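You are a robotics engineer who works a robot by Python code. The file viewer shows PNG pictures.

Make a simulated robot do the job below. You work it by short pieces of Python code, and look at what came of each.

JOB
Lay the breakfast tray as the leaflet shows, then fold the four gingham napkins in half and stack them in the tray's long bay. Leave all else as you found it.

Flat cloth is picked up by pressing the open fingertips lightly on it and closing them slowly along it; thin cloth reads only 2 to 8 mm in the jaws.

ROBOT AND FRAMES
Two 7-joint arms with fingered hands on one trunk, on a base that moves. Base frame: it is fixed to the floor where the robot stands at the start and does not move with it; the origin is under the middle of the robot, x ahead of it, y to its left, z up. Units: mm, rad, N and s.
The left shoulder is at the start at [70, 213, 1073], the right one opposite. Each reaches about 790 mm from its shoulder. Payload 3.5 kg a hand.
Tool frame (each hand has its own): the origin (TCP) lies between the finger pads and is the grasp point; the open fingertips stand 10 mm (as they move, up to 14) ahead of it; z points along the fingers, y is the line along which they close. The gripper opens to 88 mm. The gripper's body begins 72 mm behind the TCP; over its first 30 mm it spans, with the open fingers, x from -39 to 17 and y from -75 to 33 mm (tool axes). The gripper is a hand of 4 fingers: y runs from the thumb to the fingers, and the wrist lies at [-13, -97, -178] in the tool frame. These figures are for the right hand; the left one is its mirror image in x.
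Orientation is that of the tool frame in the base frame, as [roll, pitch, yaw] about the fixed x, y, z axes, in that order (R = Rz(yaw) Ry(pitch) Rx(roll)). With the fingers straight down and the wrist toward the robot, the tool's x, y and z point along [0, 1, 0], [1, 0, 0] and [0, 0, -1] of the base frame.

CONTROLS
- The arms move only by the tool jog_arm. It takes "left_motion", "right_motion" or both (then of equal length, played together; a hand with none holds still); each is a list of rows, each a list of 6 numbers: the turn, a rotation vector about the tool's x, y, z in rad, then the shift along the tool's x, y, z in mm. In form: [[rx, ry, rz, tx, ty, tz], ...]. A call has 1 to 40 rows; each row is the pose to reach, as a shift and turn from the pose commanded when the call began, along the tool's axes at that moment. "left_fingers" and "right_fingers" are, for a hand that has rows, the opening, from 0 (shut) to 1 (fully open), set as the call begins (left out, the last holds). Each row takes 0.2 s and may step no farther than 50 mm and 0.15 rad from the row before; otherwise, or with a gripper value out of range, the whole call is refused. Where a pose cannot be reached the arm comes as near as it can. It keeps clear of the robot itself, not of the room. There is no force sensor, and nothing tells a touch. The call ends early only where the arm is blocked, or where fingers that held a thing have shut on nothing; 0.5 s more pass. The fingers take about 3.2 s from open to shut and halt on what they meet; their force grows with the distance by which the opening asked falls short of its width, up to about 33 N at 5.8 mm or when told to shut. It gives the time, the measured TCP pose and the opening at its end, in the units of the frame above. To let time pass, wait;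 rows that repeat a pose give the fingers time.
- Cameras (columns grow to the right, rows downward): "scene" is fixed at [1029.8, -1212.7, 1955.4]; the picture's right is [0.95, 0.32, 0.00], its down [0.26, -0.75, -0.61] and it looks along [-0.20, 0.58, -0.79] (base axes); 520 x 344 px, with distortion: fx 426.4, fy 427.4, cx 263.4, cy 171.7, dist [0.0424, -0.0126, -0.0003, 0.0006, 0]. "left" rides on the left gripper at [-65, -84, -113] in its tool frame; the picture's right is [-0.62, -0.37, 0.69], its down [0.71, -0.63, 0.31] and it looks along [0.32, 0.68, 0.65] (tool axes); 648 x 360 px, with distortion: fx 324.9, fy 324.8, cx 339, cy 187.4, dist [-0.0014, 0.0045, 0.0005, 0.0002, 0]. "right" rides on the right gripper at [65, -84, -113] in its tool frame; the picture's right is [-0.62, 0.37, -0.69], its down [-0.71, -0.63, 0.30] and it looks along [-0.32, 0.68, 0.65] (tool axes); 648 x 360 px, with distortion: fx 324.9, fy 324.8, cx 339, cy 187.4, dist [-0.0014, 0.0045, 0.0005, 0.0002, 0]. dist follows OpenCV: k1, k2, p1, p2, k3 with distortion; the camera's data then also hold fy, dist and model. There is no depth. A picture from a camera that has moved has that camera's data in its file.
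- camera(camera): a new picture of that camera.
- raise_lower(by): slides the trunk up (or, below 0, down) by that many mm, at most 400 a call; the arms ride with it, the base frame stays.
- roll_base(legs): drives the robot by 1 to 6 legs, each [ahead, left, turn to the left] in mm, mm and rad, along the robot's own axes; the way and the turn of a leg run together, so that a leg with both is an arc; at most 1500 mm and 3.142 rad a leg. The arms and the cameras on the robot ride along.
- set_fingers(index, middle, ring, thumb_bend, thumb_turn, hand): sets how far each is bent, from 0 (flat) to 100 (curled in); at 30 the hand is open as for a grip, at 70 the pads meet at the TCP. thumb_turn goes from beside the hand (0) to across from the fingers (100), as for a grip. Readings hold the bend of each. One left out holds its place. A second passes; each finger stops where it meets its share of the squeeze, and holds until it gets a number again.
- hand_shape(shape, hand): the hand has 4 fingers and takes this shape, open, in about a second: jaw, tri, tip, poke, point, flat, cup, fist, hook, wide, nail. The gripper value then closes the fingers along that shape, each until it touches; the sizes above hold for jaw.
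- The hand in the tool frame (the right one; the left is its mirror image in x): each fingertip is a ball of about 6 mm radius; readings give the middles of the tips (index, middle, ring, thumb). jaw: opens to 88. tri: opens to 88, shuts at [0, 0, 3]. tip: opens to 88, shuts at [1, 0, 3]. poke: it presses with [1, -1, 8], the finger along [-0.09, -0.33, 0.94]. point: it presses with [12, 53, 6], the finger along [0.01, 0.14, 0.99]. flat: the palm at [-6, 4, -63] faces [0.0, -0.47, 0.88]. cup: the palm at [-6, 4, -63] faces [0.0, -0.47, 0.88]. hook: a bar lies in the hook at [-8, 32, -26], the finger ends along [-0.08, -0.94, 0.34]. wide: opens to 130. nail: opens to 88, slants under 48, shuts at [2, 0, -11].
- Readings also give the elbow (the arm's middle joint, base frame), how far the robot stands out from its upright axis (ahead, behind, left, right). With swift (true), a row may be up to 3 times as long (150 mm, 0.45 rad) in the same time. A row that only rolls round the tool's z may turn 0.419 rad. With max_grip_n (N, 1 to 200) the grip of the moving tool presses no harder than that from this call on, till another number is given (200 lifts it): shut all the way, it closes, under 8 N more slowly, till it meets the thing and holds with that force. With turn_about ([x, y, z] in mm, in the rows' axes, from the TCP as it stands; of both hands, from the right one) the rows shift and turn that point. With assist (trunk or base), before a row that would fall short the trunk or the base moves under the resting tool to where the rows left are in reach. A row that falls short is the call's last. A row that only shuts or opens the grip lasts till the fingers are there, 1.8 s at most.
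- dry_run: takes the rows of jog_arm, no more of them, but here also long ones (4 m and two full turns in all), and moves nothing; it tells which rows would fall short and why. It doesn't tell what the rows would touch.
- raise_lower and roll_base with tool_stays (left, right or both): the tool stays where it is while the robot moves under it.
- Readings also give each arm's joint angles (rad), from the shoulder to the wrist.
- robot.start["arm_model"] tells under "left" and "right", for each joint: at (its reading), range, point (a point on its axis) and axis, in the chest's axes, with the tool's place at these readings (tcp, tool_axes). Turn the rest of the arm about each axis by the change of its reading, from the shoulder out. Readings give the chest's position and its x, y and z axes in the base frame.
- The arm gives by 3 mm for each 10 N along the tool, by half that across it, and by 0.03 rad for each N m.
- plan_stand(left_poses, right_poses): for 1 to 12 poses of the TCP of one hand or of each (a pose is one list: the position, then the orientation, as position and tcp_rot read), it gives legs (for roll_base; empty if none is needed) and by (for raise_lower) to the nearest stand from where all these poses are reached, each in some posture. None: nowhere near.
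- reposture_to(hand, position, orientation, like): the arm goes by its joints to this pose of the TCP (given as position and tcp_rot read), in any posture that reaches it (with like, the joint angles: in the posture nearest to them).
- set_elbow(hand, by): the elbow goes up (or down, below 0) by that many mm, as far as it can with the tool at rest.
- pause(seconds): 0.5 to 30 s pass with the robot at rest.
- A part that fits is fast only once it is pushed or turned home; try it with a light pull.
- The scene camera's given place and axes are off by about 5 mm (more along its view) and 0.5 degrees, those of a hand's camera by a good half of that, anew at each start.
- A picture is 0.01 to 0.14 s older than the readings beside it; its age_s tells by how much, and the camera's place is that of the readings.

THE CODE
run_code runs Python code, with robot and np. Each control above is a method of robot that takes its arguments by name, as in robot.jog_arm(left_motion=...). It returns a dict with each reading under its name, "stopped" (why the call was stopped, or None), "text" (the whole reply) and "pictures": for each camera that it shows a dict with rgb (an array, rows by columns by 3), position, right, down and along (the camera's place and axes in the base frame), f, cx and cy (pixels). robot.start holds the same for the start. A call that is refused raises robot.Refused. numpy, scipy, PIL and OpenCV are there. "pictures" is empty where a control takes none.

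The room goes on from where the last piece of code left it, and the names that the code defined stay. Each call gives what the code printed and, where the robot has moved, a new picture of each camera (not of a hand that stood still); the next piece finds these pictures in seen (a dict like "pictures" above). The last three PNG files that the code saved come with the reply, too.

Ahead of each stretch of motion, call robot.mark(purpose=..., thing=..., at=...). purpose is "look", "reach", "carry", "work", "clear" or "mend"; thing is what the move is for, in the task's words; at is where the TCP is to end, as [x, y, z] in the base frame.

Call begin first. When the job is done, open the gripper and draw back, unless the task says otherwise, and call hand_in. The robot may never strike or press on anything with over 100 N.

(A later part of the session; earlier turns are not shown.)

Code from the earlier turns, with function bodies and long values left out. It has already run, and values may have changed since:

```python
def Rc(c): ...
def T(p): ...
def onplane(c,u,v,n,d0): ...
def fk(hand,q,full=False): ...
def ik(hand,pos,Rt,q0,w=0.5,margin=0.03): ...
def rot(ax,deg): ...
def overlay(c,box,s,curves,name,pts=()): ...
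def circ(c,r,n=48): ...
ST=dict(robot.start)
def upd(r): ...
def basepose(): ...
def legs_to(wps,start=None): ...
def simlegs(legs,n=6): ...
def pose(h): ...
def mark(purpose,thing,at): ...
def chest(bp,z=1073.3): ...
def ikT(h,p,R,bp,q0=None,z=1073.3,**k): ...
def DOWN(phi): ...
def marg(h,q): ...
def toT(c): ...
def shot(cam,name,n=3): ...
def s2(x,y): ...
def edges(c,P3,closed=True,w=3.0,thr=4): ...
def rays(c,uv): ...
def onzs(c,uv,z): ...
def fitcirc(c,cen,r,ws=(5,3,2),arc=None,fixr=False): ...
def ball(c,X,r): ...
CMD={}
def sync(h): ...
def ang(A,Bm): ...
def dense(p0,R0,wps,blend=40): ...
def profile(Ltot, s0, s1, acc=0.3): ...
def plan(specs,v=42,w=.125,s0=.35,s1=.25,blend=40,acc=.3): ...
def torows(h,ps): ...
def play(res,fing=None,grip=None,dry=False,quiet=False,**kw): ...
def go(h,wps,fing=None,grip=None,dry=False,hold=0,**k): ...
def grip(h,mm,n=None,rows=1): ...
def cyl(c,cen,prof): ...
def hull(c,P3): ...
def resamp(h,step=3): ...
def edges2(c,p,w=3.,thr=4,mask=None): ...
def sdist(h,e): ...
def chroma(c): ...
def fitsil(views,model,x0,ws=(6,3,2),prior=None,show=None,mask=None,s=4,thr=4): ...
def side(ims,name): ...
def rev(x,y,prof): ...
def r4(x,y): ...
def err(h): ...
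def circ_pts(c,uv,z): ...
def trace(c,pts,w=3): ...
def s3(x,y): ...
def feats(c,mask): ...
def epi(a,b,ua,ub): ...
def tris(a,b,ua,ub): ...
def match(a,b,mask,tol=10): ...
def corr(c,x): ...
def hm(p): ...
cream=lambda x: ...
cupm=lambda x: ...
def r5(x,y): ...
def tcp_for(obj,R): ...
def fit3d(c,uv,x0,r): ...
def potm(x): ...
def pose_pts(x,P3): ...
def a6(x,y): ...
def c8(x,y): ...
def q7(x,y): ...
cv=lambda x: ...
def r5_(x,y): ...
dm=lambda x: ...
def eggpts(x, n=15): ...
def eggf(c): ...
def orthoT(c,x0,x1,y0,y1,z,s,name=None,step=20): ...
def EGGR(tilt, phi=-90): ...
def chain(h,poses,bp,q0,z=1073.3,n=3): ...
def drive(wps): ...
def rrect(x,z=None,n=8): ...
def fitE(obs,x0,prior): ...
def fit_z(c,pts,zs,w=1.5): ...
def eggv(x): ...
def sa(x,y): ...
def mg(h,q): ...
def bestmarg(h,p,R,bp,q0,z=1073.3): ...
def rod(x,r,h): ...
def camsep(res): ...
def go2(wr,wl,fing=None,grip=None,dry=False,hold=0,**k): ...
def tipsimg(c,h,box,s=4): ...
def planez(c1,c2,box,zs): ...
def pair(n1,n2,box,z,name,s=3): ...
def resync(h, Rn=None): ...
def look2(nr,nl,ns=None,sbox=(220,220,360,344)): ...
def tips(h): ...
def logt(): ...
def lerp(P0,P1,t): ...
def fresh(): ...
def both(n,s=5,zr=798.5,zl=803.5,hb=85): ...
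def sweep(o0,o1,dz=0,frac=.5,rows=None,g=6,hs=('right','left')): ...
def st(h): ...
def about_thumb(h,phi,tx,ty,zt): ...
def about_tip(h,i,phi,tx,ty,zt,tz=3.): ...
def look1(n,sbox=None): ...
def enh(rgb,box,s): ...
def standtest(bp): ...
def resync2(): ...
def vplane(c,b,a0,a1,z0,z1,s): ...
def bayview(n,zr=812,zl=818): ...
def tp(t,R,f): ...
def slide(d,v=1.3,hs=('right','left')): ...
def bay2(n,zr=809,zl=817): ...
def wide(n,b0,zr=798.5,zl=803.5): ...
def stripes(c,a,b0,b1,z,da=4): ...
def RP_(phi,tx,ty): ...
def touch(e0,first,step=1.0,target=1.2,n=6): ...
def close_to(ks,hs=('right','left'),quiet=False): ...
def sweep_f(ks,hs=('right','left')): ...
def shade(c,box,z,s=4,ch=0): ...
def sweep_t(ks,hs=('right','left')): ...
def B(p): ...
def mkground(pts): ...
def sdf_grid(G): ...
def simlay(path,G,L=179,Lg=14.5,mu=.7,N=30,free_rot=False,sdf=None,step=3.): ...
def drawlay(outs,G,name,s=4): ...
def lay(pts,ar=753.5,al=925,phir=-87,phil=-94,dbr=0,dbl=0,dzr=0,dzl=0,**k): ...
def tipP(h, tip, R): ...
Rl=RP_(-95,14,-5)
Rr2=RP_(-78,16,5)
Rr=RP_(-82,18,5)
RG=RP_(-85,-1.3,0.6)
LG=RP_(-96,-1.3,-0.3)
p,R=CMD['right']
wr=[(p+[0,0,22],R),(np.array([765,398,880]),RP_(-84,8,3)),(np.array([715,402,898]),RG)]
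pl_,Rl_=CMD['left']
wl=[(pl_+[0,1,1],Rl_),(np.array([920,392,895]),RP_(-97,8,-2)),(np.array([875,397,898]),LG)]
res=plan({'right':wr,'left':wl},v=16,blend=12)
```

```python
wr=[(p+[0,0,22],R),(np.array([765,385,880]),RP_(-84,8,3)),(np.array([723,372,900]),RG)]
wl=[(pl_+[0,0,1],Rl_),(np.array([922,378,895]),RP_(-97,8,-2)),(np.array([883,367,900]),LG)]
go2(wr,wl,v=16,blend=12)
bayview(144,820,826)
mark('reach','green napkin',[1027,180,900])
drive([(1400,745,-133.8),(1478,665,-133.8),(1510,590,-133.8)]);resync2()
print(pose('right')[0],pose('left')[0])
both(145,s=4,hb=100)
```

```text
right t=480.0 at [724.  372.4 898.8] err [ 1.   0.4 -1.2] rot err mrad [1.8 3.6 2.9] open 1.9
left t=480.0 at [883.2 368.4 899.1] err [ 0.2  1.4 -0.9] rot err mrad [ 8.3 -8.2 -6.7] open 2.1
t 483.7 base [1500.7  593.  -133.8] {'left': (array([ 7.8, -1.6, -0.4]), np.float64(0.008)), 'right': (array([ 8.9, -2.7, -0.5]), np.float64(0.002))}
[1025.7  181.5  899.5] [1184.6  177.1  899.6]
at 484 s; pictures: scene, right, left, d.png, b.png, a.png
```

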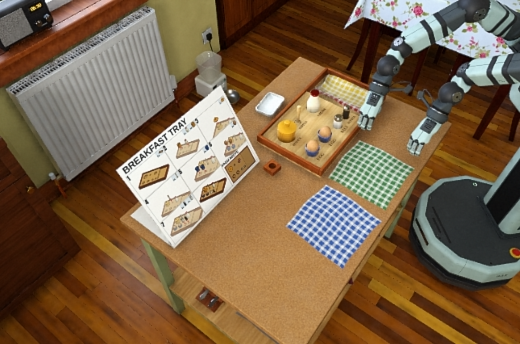

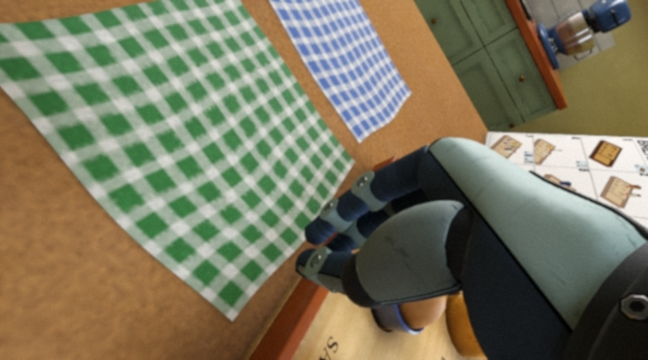

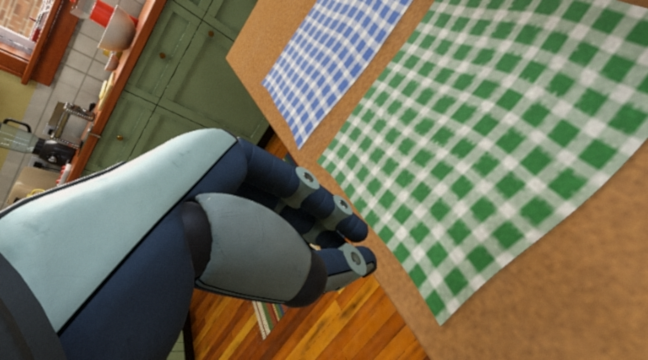

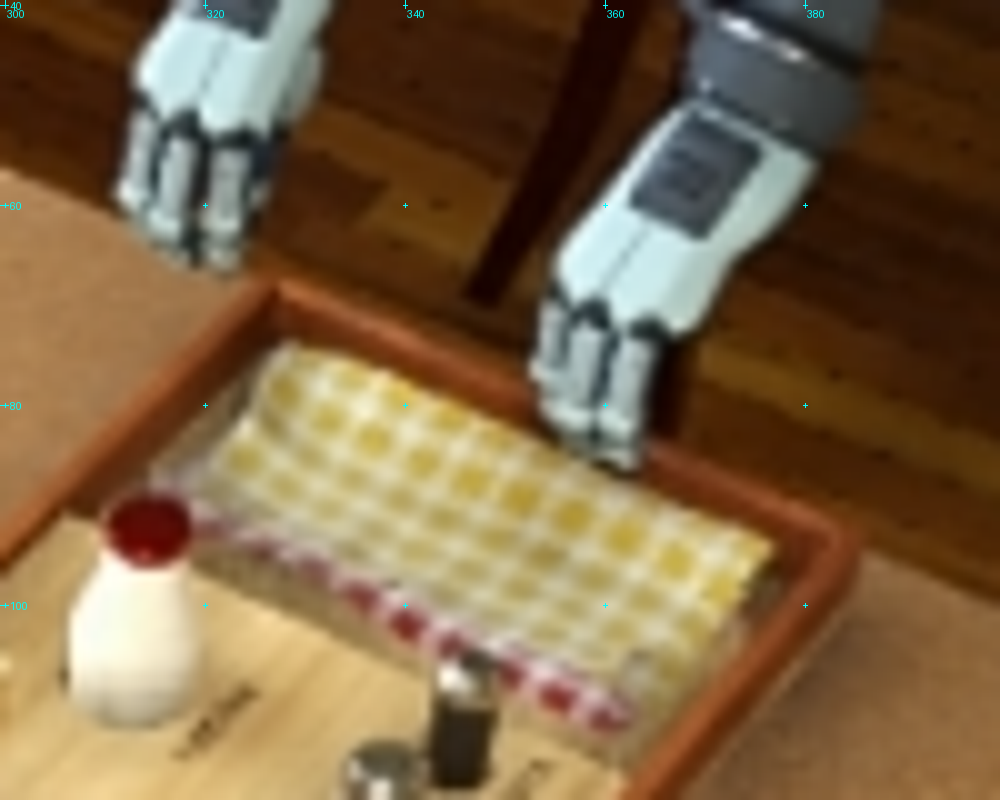

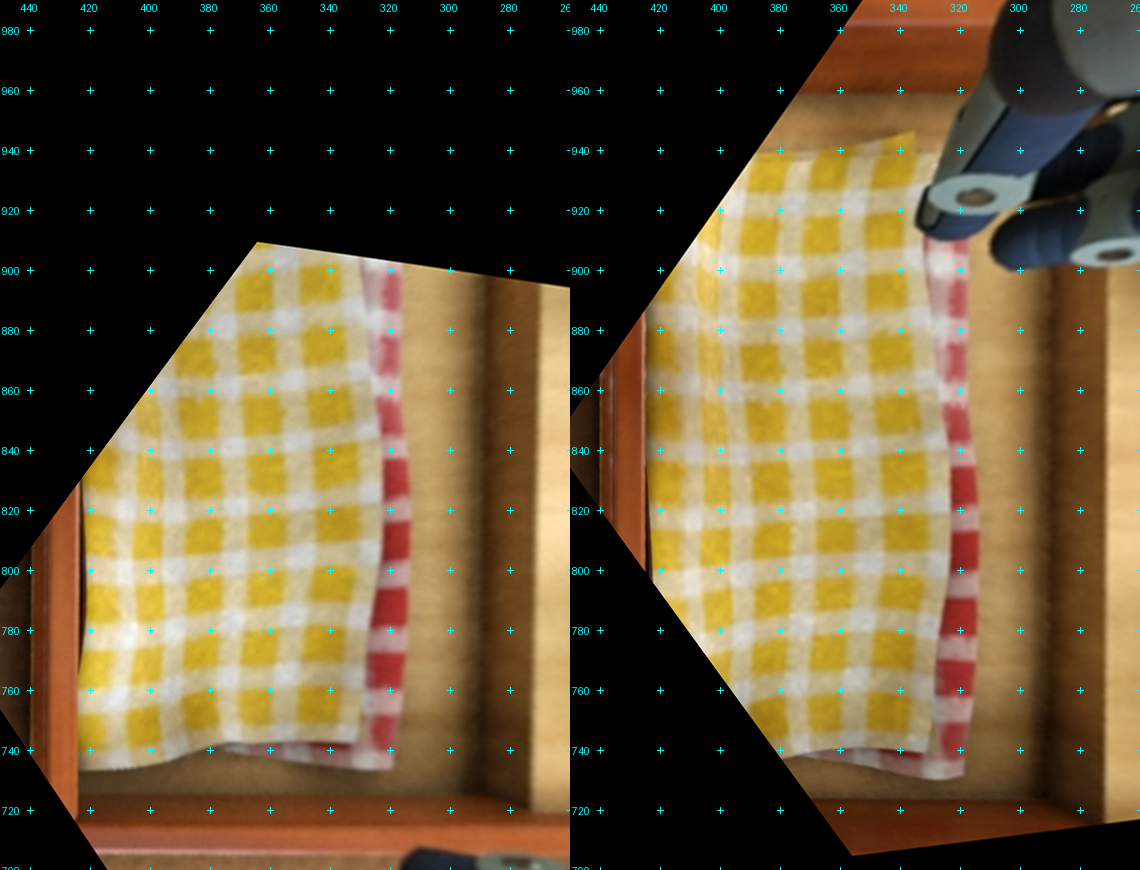

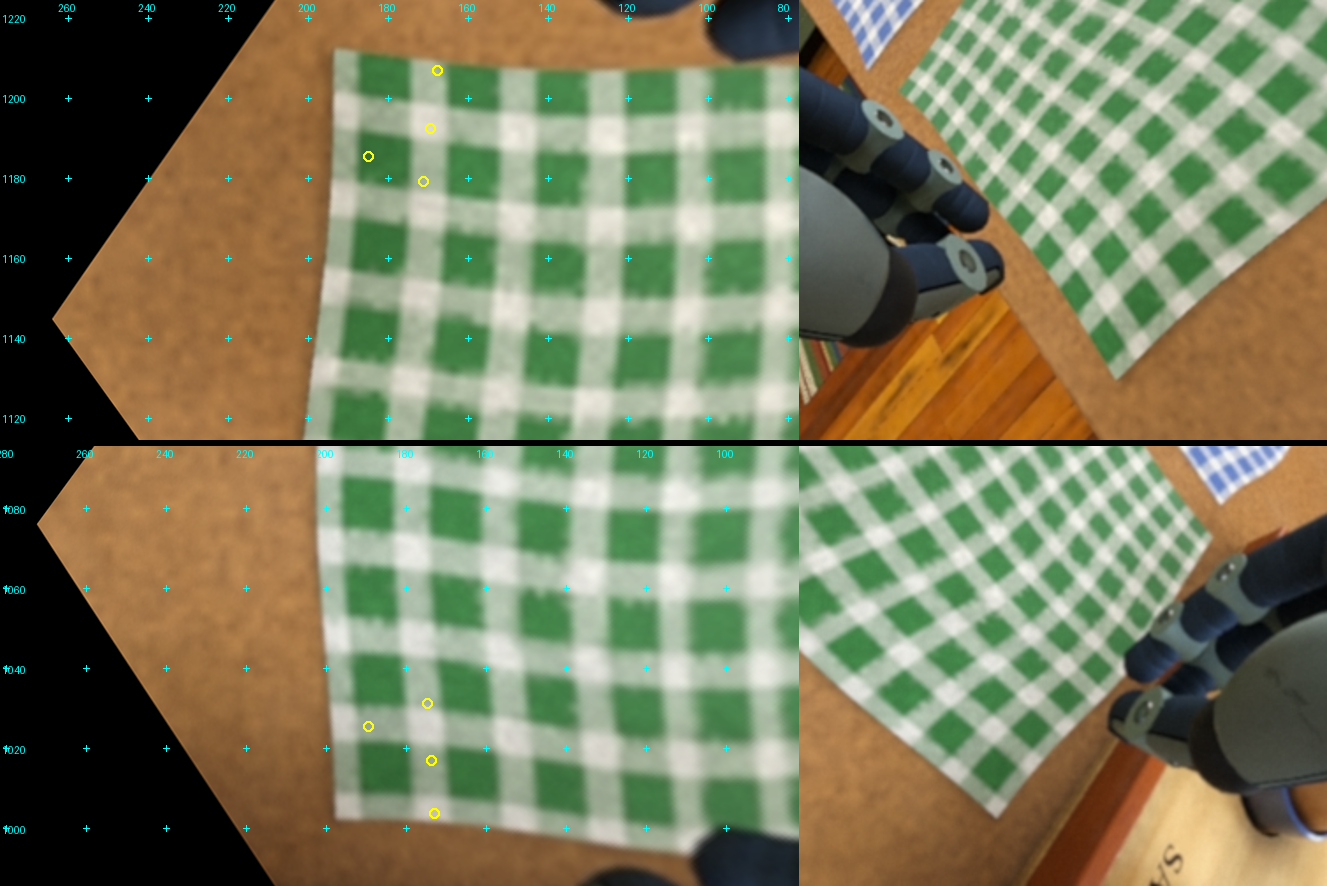

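```python
RG=RP_(-85,-1.55,0.6);LG=RP_(-96,-1.9,-0.1)
for h in ('right','left'): upd(robot.set_fingers(index=66,middle=66,ring=63,thumb_bend=29,hand=h))
mark('reach','green napkin',[1025,162,811])
go2([(np.array([1025,163,835]),RG),(np.array([1025,162,815]),RG)],[(np.array([1185,158,835]),LG),(np.array([1185,157,815]),LG)],v=18,blend=8)
e0={h:err(h)[2] for h in ('right','left')};print(e0);st('right');st('left')
touch(e0,{'right':3.0,'left':2.2},step=0.8,target=1.1)
st('right');st('left')
both(146)
```

```text
right t=488.6 at [1024.9  161.3  812.9] err [-0.1 -0.7 -2.1] rot err mrad [ 2.5 -0.3 -2.1] open 47.0
left t=488.6 at [1183.9  156.6  812.8] err [-1.1 -0.4 -2.2] rot err mrad [ 7.6 -0.6 -8.8] open 46.2
{'right': np.float64(-2.1000000000000227), 'left': np.float64(-2.2000000000000455)}
right bend [66.0, 66.0, 63.0, 34.0, 100.0] z 812.9 err [-0.1 -0.7 -2.1] rot [ 2.5 -0.3 -2.1] tipsz [810.4 809.2 813.  812.1] tips b [151.8 150.5 144.8 211. ]
left bend [67.0, 66.0, 63.0, 34.0, 100.0] z 812.8 err [-1.1 -0.4 -2.2] rot [ 7.6 -0.6 -8.8] tipsz [810.4 809.2 813.4 811.8] tips b [146.8 145.4 140.3 205. ]
{'right': (810.3, 0.4), 'left': (811.1, 0.5)}
{'right': (810.1, 1.0), 'left': (810.9, 0.9)}
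right bend [66.0, 66.0, 63.0, 34.0, 100.0] z 810.1 err [-0.1 -0.6 -1.1] rot [ 0.4  0.5 -2.1] tipsz [807.6 807.3 810.3 809.2] tips b [151.9 149.6 144.9 211.1]
left bend [67.0, 67.0, 63.0, 34.0, 100.0] z 810.9 err [-1.2 -0.7 -1.3] rot [ 7.6 -0.6 -8.8] tipsz [808.5 807.3 811.5 809.9] tips b [146.6 145.1 140.  204.8]
at 490 s; pictures: scene, right, left, a.png
```

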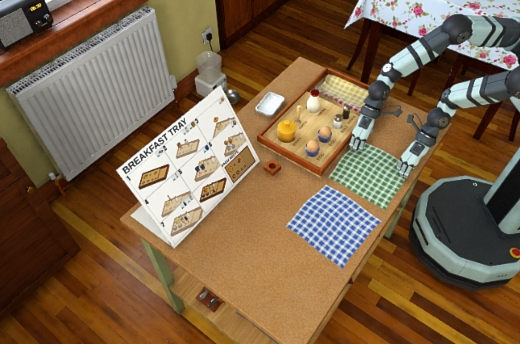

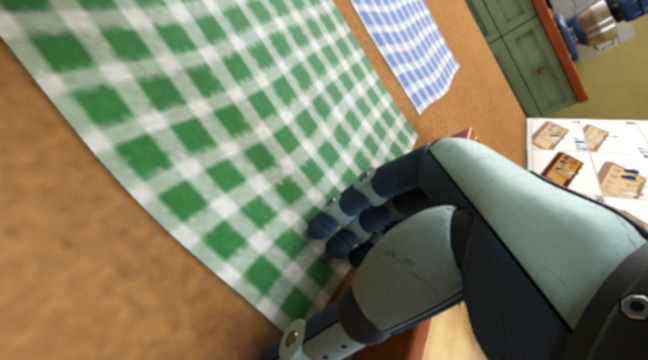

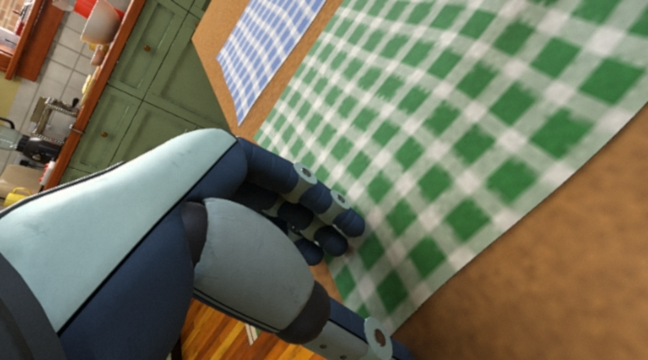

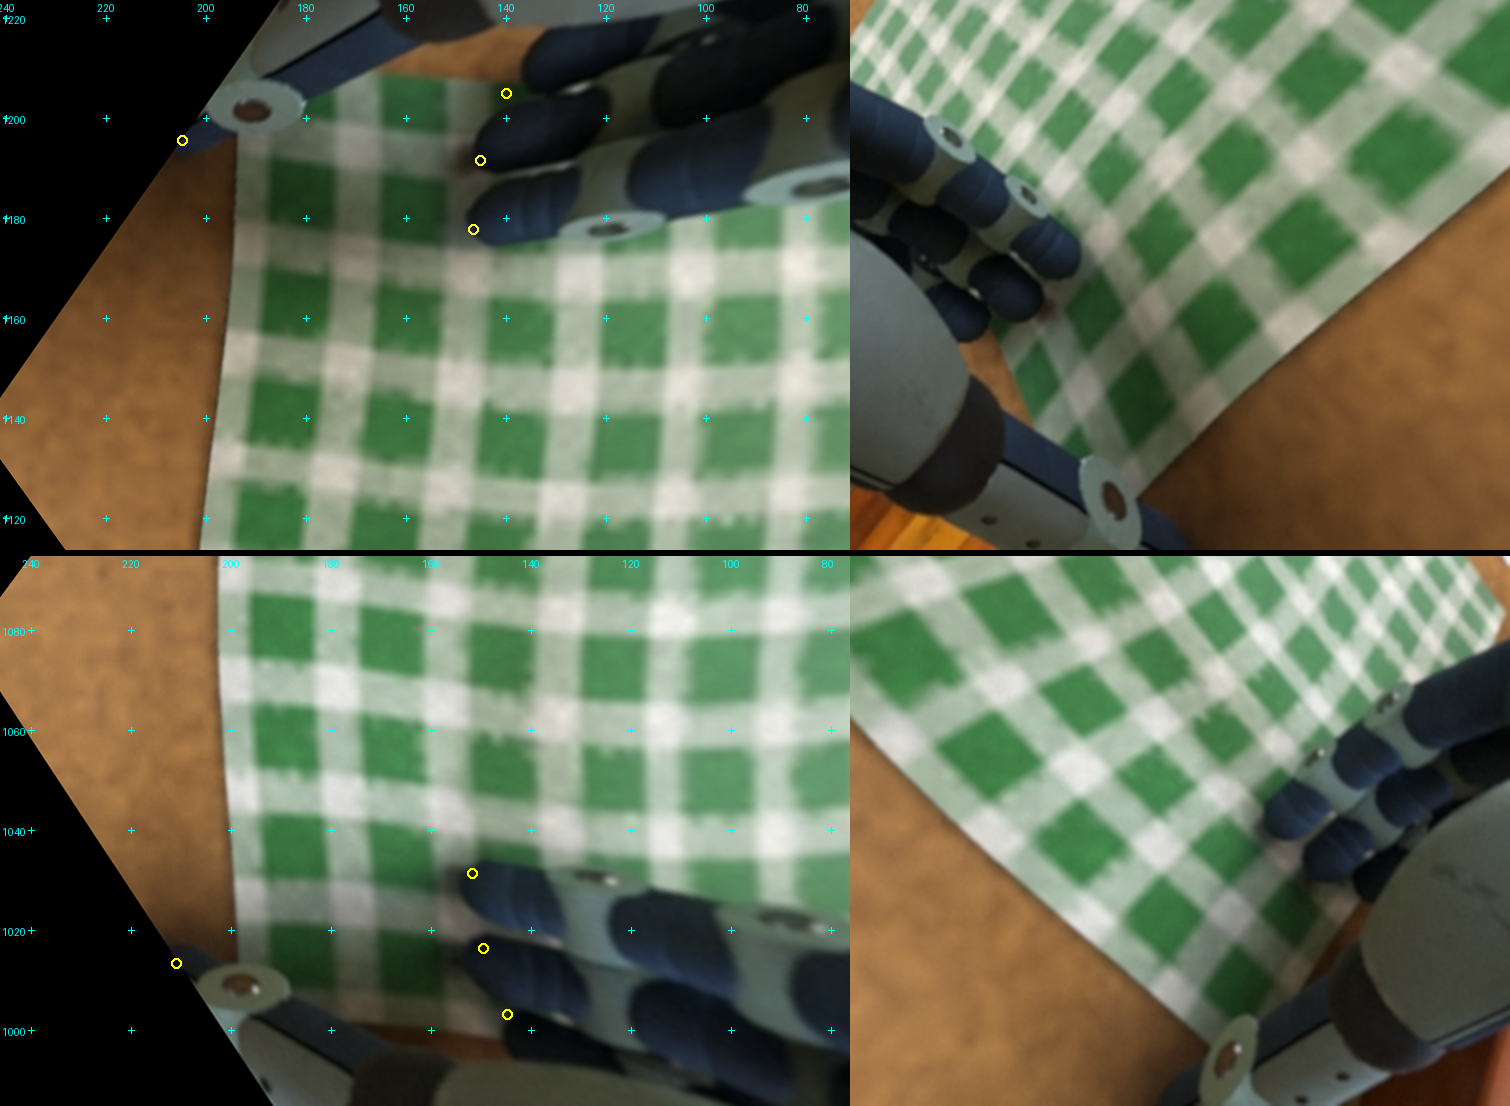

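```python
mark('work','green napkin',[1025,162,811])
sweep_t([34,36])
print(ST['right_fingertips'][3],ST['left_fingertips'][3])
both(147)
```

```text
right bend [66.0, 66.0, 63.0, 33.0, 100.0] z 810.1 err [ 0.  -0.6 -1.1] rot [ 0.4  0.5 -2.1] tipsz [807.6 807.3 810.3 806.5] tips b [151.9 149.7 144.9 206.7]
left bend [67.0, 67.0, 63.0, 36.0, 100.0] z 810.7 err [-1.3 -0.7 -1.5] rot [ 7.6 -0.6 -8.8] tipsz [808.3 807.1 811.3 807.7] tips b [146.5 145.1 140.  200.3]
right bend [66.0, 66.0, 63.0, 37.0, 100.0] z 810.1 err [-0.  -0.5 -1.1] rot [ 0.4  0.5 -2.1] tipsz [807.6 807.3 810.3 806.9] tips b [152.  149.7 145.  203.4]
left bend [67.0, 67.0, 63.0, 39.0, 100.0] z 810.7 err [-1.3 -0.7 -1.5] rot [ 7.6 -0.6 -8.8] tipsz [808.3 807.1 811.3 807.3] tips b [146.5 145.1 140.  198.1]
[-4.3, -42.5, 2.0] [5.9, -42.8, 2.3]
at 493 s; pictures: scene, right, left, a.png
```

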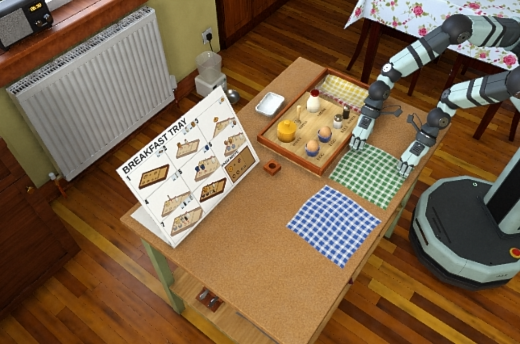

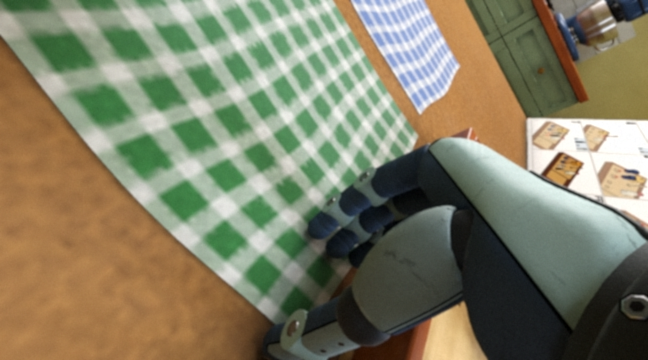

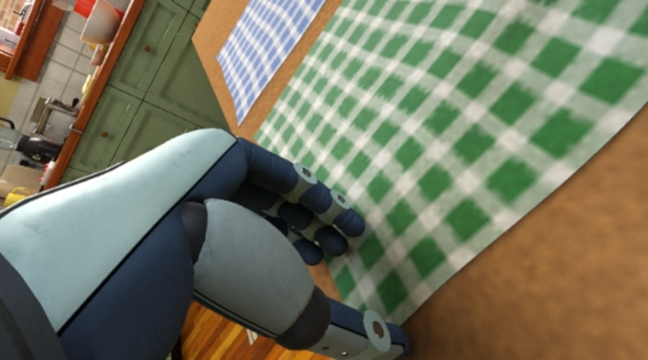

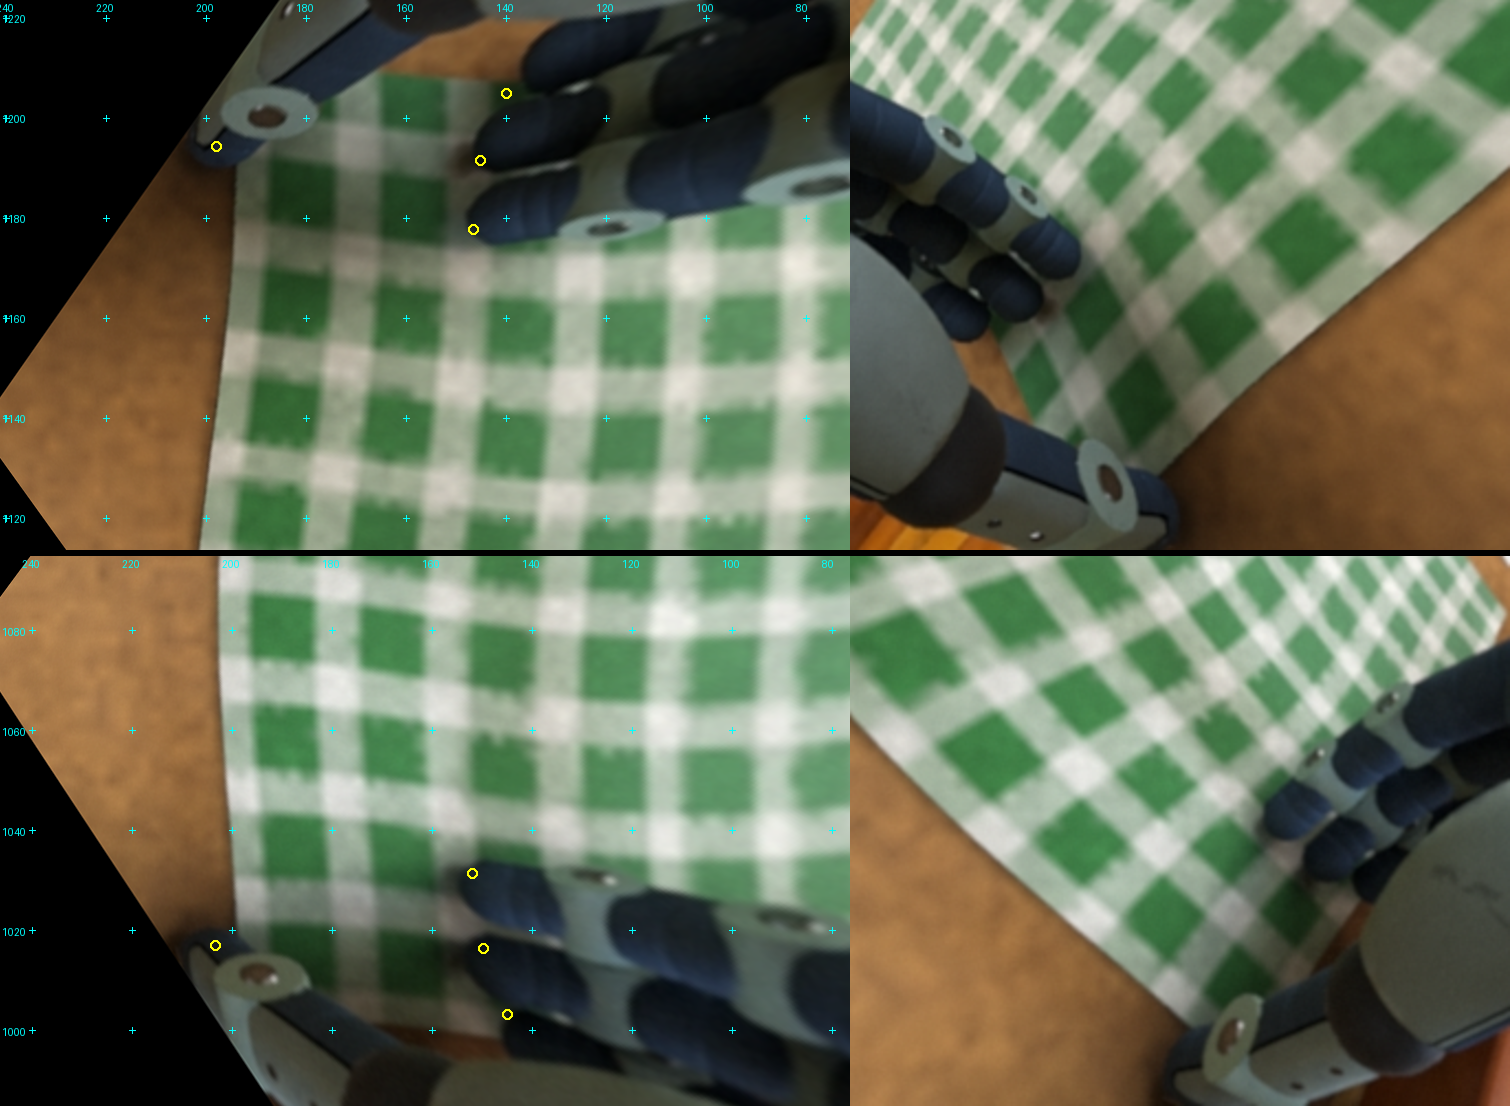

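```python
sweep_t([37.5,39,40.5,42])
both(148)
```

```text
right bend [66.0, 66.0, 63.0, 38.0, 100.0] z 810.1 err [-0.  -0.5 -1.1] rot [ 0.4  0.5 -2.1] tipsz [807.6 807.3 810.3 807.1] tips b [152.  149.7 145.  202.8]
left bend [67.0, 67.0, 63.0, 40.0, 100.0] z 810.7 err [-1.3 -0.7 -1.5] rot [ 7.6 -0.6 -8.8] tipsz [808.3 807.1 811.3 807.5] tips b [146.5 145.1 140.  197.4]
right bend [66.0, 66.0, 63.0, 42.0, 100.0] z 810.1 err [-0.  -0.5 -1.1] rot [ 0.4  0.5 -2.1] tipsz [807.6 807.3 810.3 807.1] tips b [152.  149.7 145.  200.1]
left bend [67.0, 67.0, 63.0, 41.0, 100.0] z 810.7 err [-1.3 -0.7 -1.5] rot [ 7.6 -0.6 -8.8] tipsz [808.3 807.1 811.3 808.1] tips b [146.5 145.1 140.  195.3]
right bend [66.0, 66.0, 63.0, 43.0, 100.0] z 810.1 err [-0.  -0.5 -1.1] rot [ 0.4  0.5 -2.1] tipsz [807.6 807.3 810.3 806.8] tips b [152.  149.7 145.  199.9]
left bend [67.0, 67.0, 63.0, 42.0, 100.0] z 810.7 err [-1.3 -0.7 -1.5] rot [ 7.6 -0.6 -8.8] tipsz [808.3 807.1 811.3 807.3] tips b [146.5 145.1 140.  194.4]
right bend [66.0, 66.0, 63.0, 46.0, 100.0] z 810.1 err [-0.  -0.5 -1.1] rot [ 0.4  0.5 -2.1] tipsz [807.6 807.3 810.3 807.3] tips b [152.  149.7 145.  198.4]
left bend [67.0, 67.0, 63.0, 45.0, 100.0] z 810.7 err [-1.3 -0.6 -1.5] rot [ 7.6 -0.6 -8.8] tipsz [808.3 807.1 811.3 807.7] tips b [146.6 145.2 140.1 192.6]
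at 500 s; pictures: scene, right, left, a.png
```

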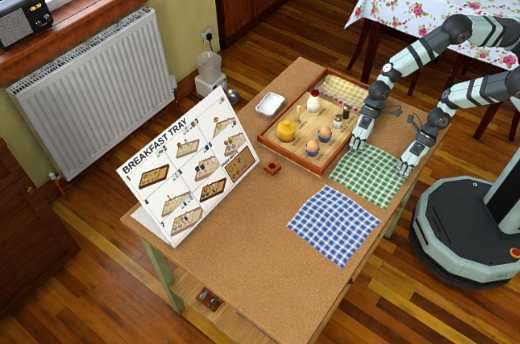

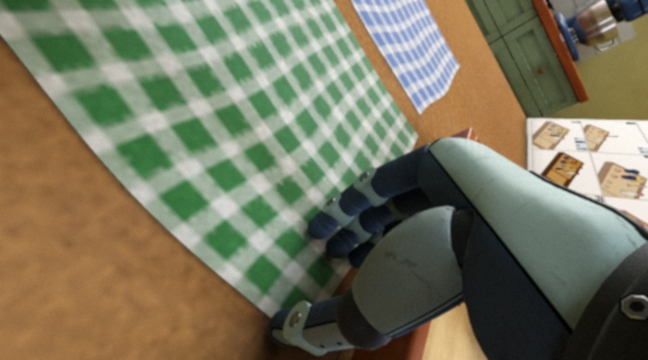

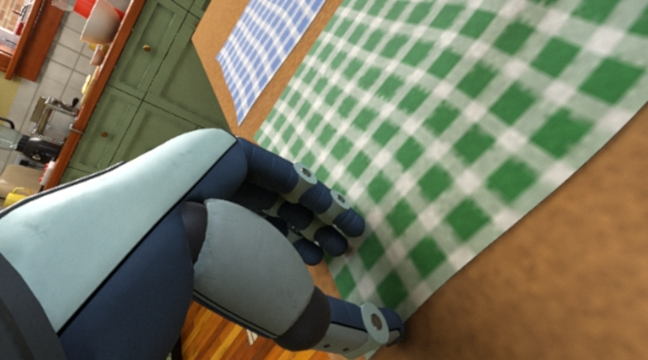

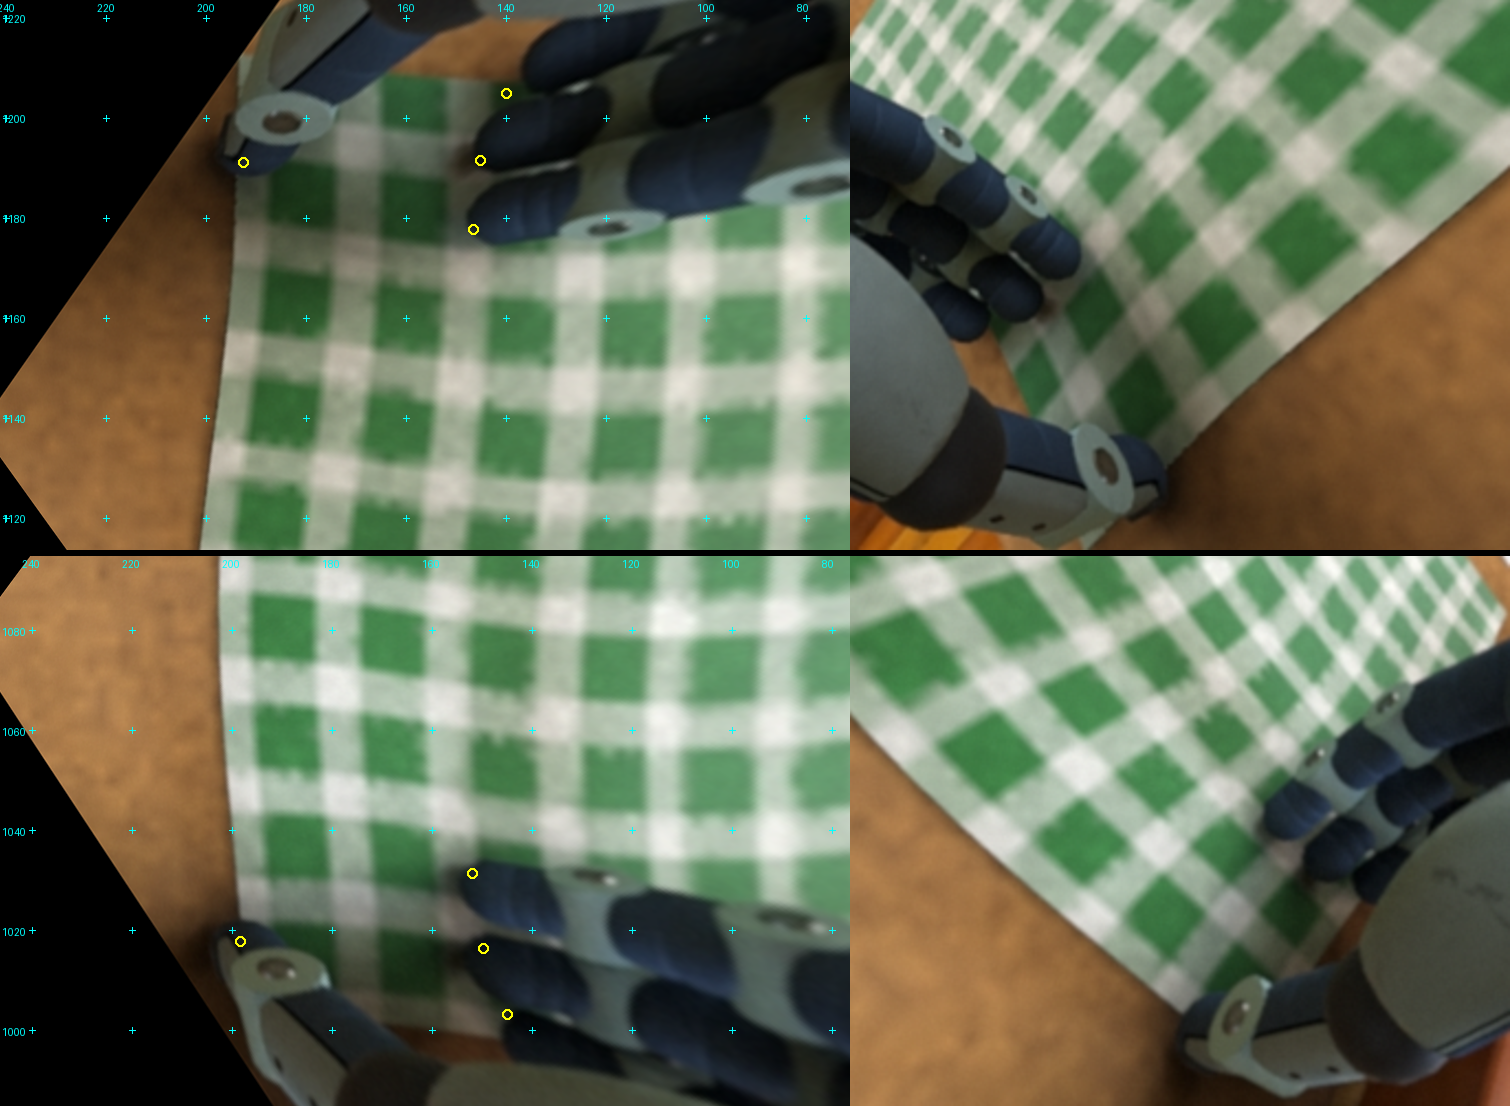

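```python
sweep_t([34])
TX={'right':-1.55,'left':-1.9};PH={'right':-85,'left':-96};TY={'right':0.6,'left':-0.1}
def ztip(h): return (CMD[h][0]+CMD[h][1]@np.array([*ST[h+'_fingertips'][1][:2],3.]))[2]
def tilt(d,dz=0):
    res={}
    for h in d:
        TX[h]+=d[h];res[h]=[about_tip(h,1,PH[h],TX[h],TY[h],ztip(h)+dz)]
    play(res,quiet=True)
    for h in d: print('tx %.2f'%TX[h],end=' ');st(h)
tilt({'right':-0.6,'left':-0.6})
tilt({'right':-0.4,'left':-0.4})
```

```text
right bend [66.0, 66.0, 63.0, 33.0, 100.0] z 810.1 err [ 0.1 -0.5 -1.1] rot [ 0.4  0.5 -2.1] tipsz [807.6 807.3 810.3 806.4] tips b [152.1 149.8 145.  206. ]
left bend [67.0, 66.0, 63.0, 34.0, 100.0] z 810.8 err [-1.2 -0.9 -1.4] rot [ 7.6 -0.6 -6.8] tipsz [808.4 807.2 811.4 807.8] tips b [146.3 145.  139.9 200.6]
tx -2.15 right bend [66.0, 66.0, 63.0, 33.0, 100.0] z 809.8 err [-0.  -0.9 -1.3] rot [-1.2  1.4 -2.2] tipsz [807.4 807.9 810.2 805.6] tips b [151.7 150.3 144.7 205.6]
tx -2.50 left bend [67.0, 66.0, 63.0, 35.0, 100.0] z 810.7 err [-1.1 -0.5 -1.4] rot [ 2.8 -2.1 -8.8] tipsz [808.4 807.3 811.6 807.3] tips b [146.8 145.3 140.3 200.9]
tx -2.55 right bend [66.0, 66.0, 63.0, 33.0, 100.0] z 809.8 err [-0.1 -1.  -1.2] rot [ 2.9  0.7 -2.3] tipsz [807.5 807.9 810.2 805.5] tips b [151.6 150.1 144.5 205.5]
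tx -2.90 left bend [67.0, 66.0, 63.0, 35.0, 100.0] z 810.7 err [-1.  -0.6 -1.3] rot [ 9.8 -2.8 -8.8] tipsz [808.4 807.3 811.6 807.3] tips b [146.7 145.3 140.2 200.8]
at 504 s; pictures: scene, right, left
```

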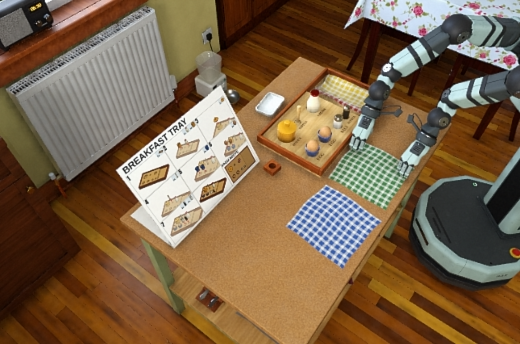

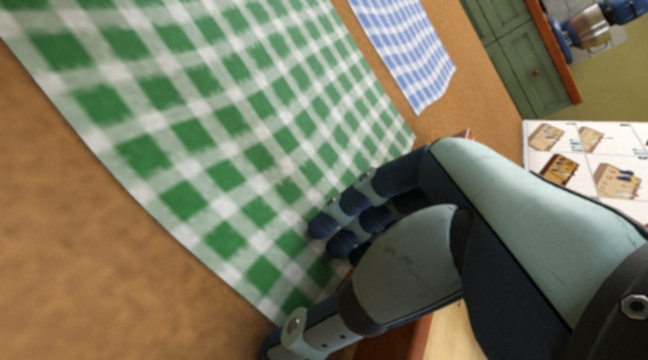

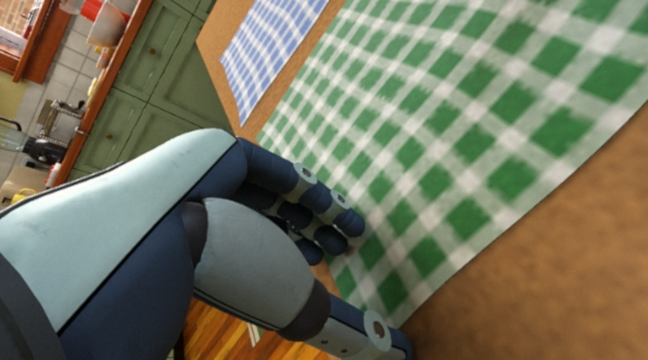

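```python
sweep_t([36.5,38.5,40.5,42.5])
both(149)
```

```text
right bend [66.0, 66.0, 63.0, 36.0, 100.0] z 809.7 err [-0.2 -1.2 -1.3] rot [-0.9 -1.6 -2.3] tipsz [807.4 806.8 810.1 805.3] tips b [151.4 150.1 144.4 203.8]
left bend [67.0, 66.0, 63.0, 37.0, 100.0] z 810.6 err [-1.1 -0.6 -1.4] rot [ 9.8 -2.8 -8.8] tipsz [808.3 807.2 811.5 807.3] tips b [146.7 145.3 140.2 199.2]
right bend [66.0, 66.0, 63.0, 39.0, 100.0] z 809.9 err [-0.2 -0.9 -1.1] rot [ 1.  -1.5 -2.3] tipsz [807.6 807.  810.3 805.2] tips b [151.6 150.3 144.6 201.3]
left bend [67.0, 66.0, 63.0, 42.0, 100.0] z 810.6 err [-1.1 -0.6 -1.4] rot [11.8 -3.  -8.8] tipsz [808.3 807.2 811.4 807.4] tips b [146.7 145.3 140.2 196.4]
right bend [66.0, 66.0, 63.0, 43.0, 100.0] z 810.2 err [-0.9 -0.  -0.8] rot [ 3.  -1.3 -1.3] tipsz [807.9 807.8 810.5 805.2] tips b [152.6 150.6 145.5 198.3]
left bend [67.0, 66.0, 63.0, 43.0, 100.0] z 810.6 err [-1.1 -0.6 -1.4] rot [11.8 -3.  -8.8] tipsz [808.3 807.2 811.4 807.4] tips b [146.7 145.3 140.2 194.1]
right bend [66.0, 65.0, 63.0, 45.0, 100.0] z 810.2 err [-0.3 -0.6 -0.8] rot [-0.9 -1.6 -1.3] tipsz [807.9 807.1 810.6 806.6] tips b [152.  150.2 145.  199.9]
left bend [67.0, 66.0, 63.0, 44.0, 100.0] z 811.3 err [-0.5  0.4 -0.7] rot [15.7 -3.5 -8.8] tipsz [809.  807.9 812.1 806.9] tips b [147.7 146.3 141.2 191.3]
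at 512 s; pictures: scene, right, left, a.png
```

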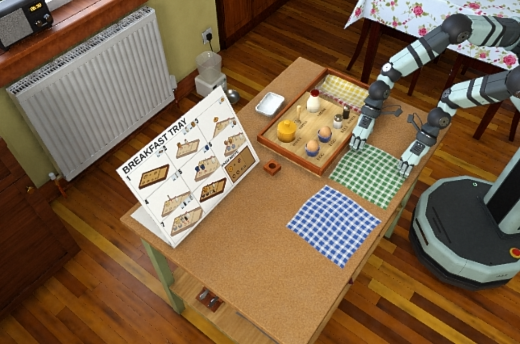

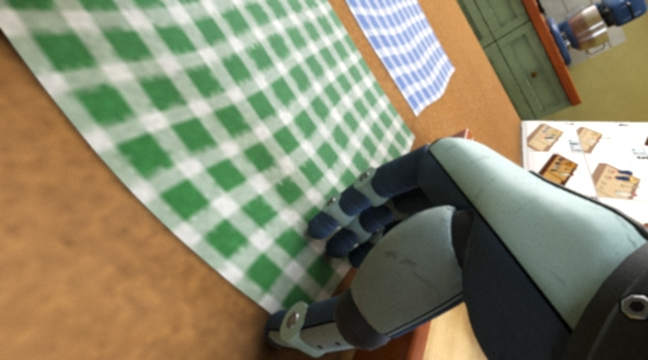

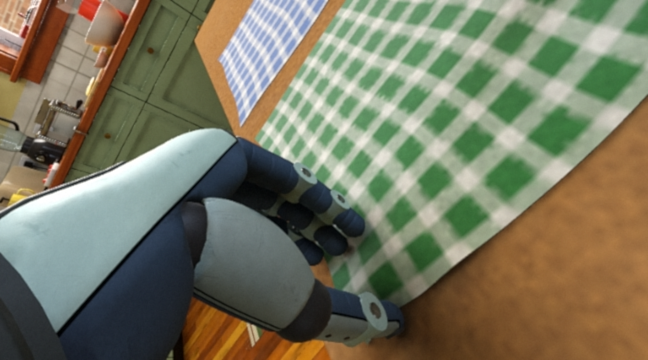

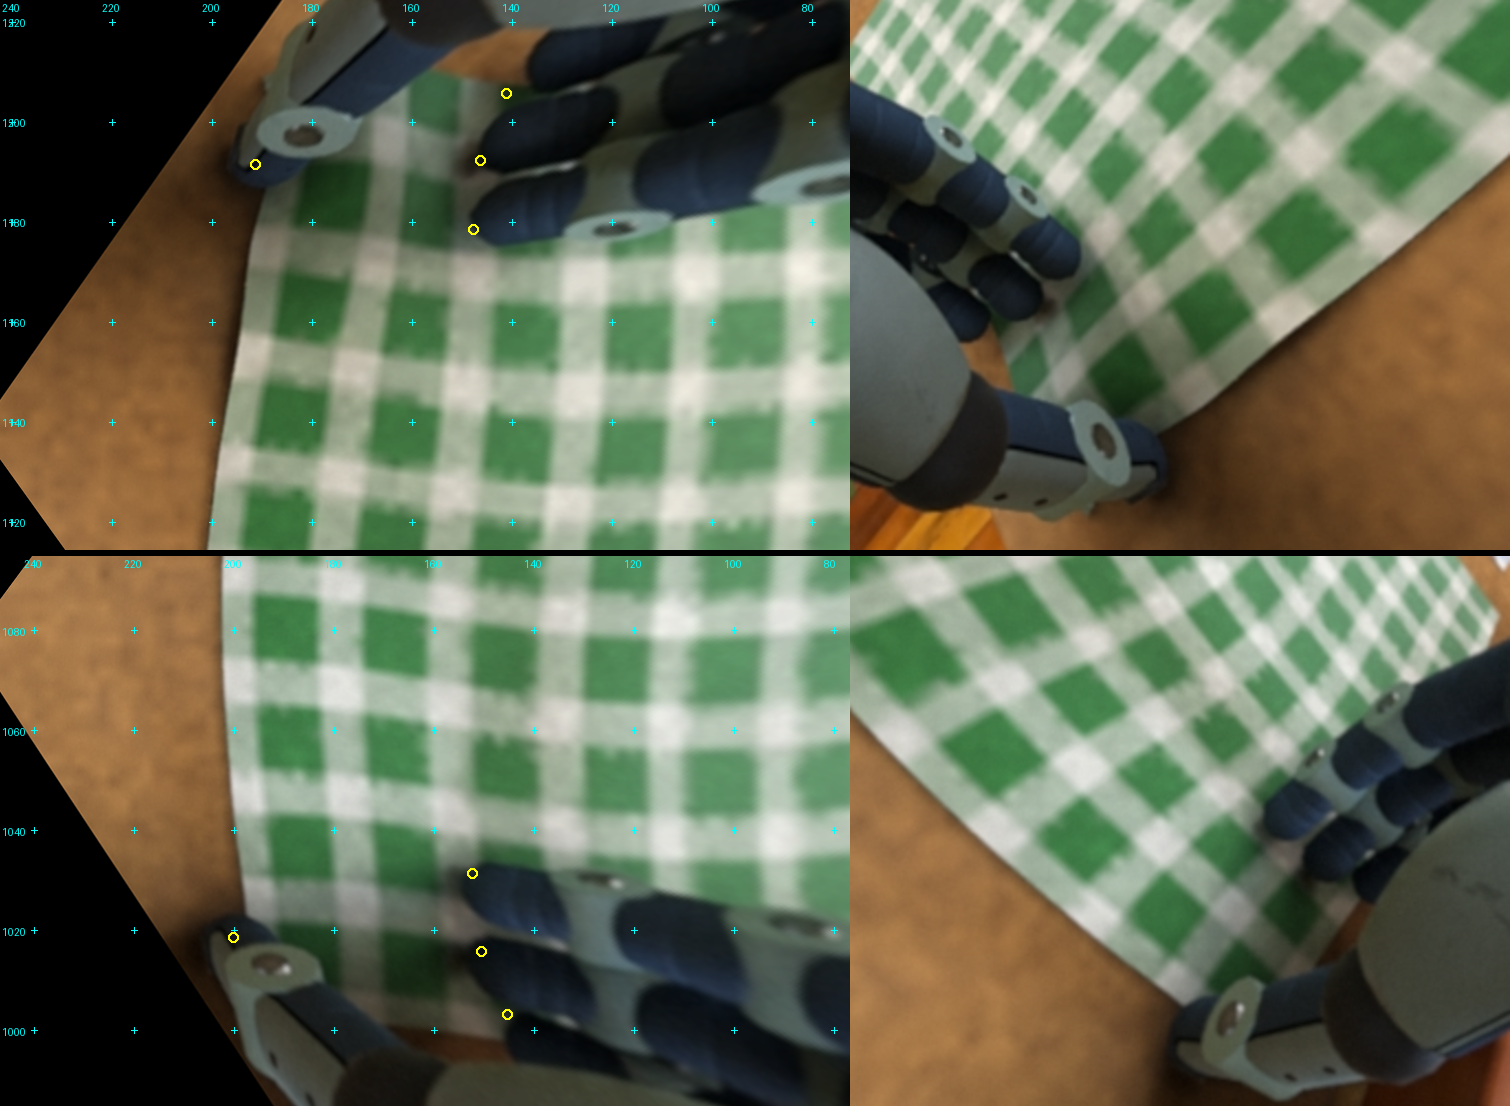

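```python
tilt({'right':0.3,'left':0.4})
sweep_t([44.5,46.5,49])
both(150)
```

```text
tx -2.25 right bend [66.0, 66.0, 63.0, 45.0, 100.0] z 810.0 err [-0.2 -0.7 -1.1] rot [ 2.7 -0.3 -0.2] tipsz [807.6 806.4 810.3 806. ] tips b [151.9 149.8 144.8 200.8]
tx -2.50 left bend [67.0, 66.0, 63.0, 41.0, 99.0] z 811.0 err [-0.6 -0.9 -1.1] rot [ 4.8 -2.3 -8.8] tipsz [808.7 807.6 811.8 807.6] tips b [146.4 145.  139.9 196.6]
right bend [66.0, 66.0, 63.0, 44.0, 100.0] z 810.4 err [-0.4  0.1 -0.7] rot [ 5.5  1.9 -2.2] tipsz [808.  807.2 810.7 806.1] tips b [152.6 149.  145.6 195.4]
left bend [67.0, 66.0, 63.0, 36.0, 100.0] z 811.6 err [-1.2 -0.6 -0.5] rot [ 7.  -0.5 -6.8] tipsz [809.3 808.2 812.4 807.1] tips b [146.6 145.2 140.1 190.6]
right bend [66.0, 66.0, 63.0, 53.0, 100.0] z 809.9 err [-0.2 -0.7 -1.2] rot [ 2.5  2.7 -2.2] tipsz [807.5 807.1 810.2 806.5] tips b [151.9 150.4 144.8 194.2]
left bend [67.0, 66.0, 63.0, 56.0, 100.0] z 811.1 err [-1.1 -0.4 -1. ] rot [ 6.8 -2.5 -8.8] tipsz [808.8 807.7 811.9 807.7] tips b [146.9 145.5 140.4 185.4]
right bend [66.0, 66.0, 63.0, 49.0, 100.0] z 810.6 err [-0.3 -0.9 -0.5] rot [ 4.5  1.9 -0.2] tipsz [808.2 807.9 810.9 806.1] tips b [151.6 150.3 144.5 191.1]
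left bend [67.0, 66.0, 63.0, 55.0, 100.0] z 811.0 err [-1.4 -0.2 -1.1] rot [ 7.  -0.5 -8.8] tipsz [808.7 807.6 811.8 807.5] tips b [147.  145.6 140.5 183.7]
at 521 s; pictures: scene, right, left, a.png
```

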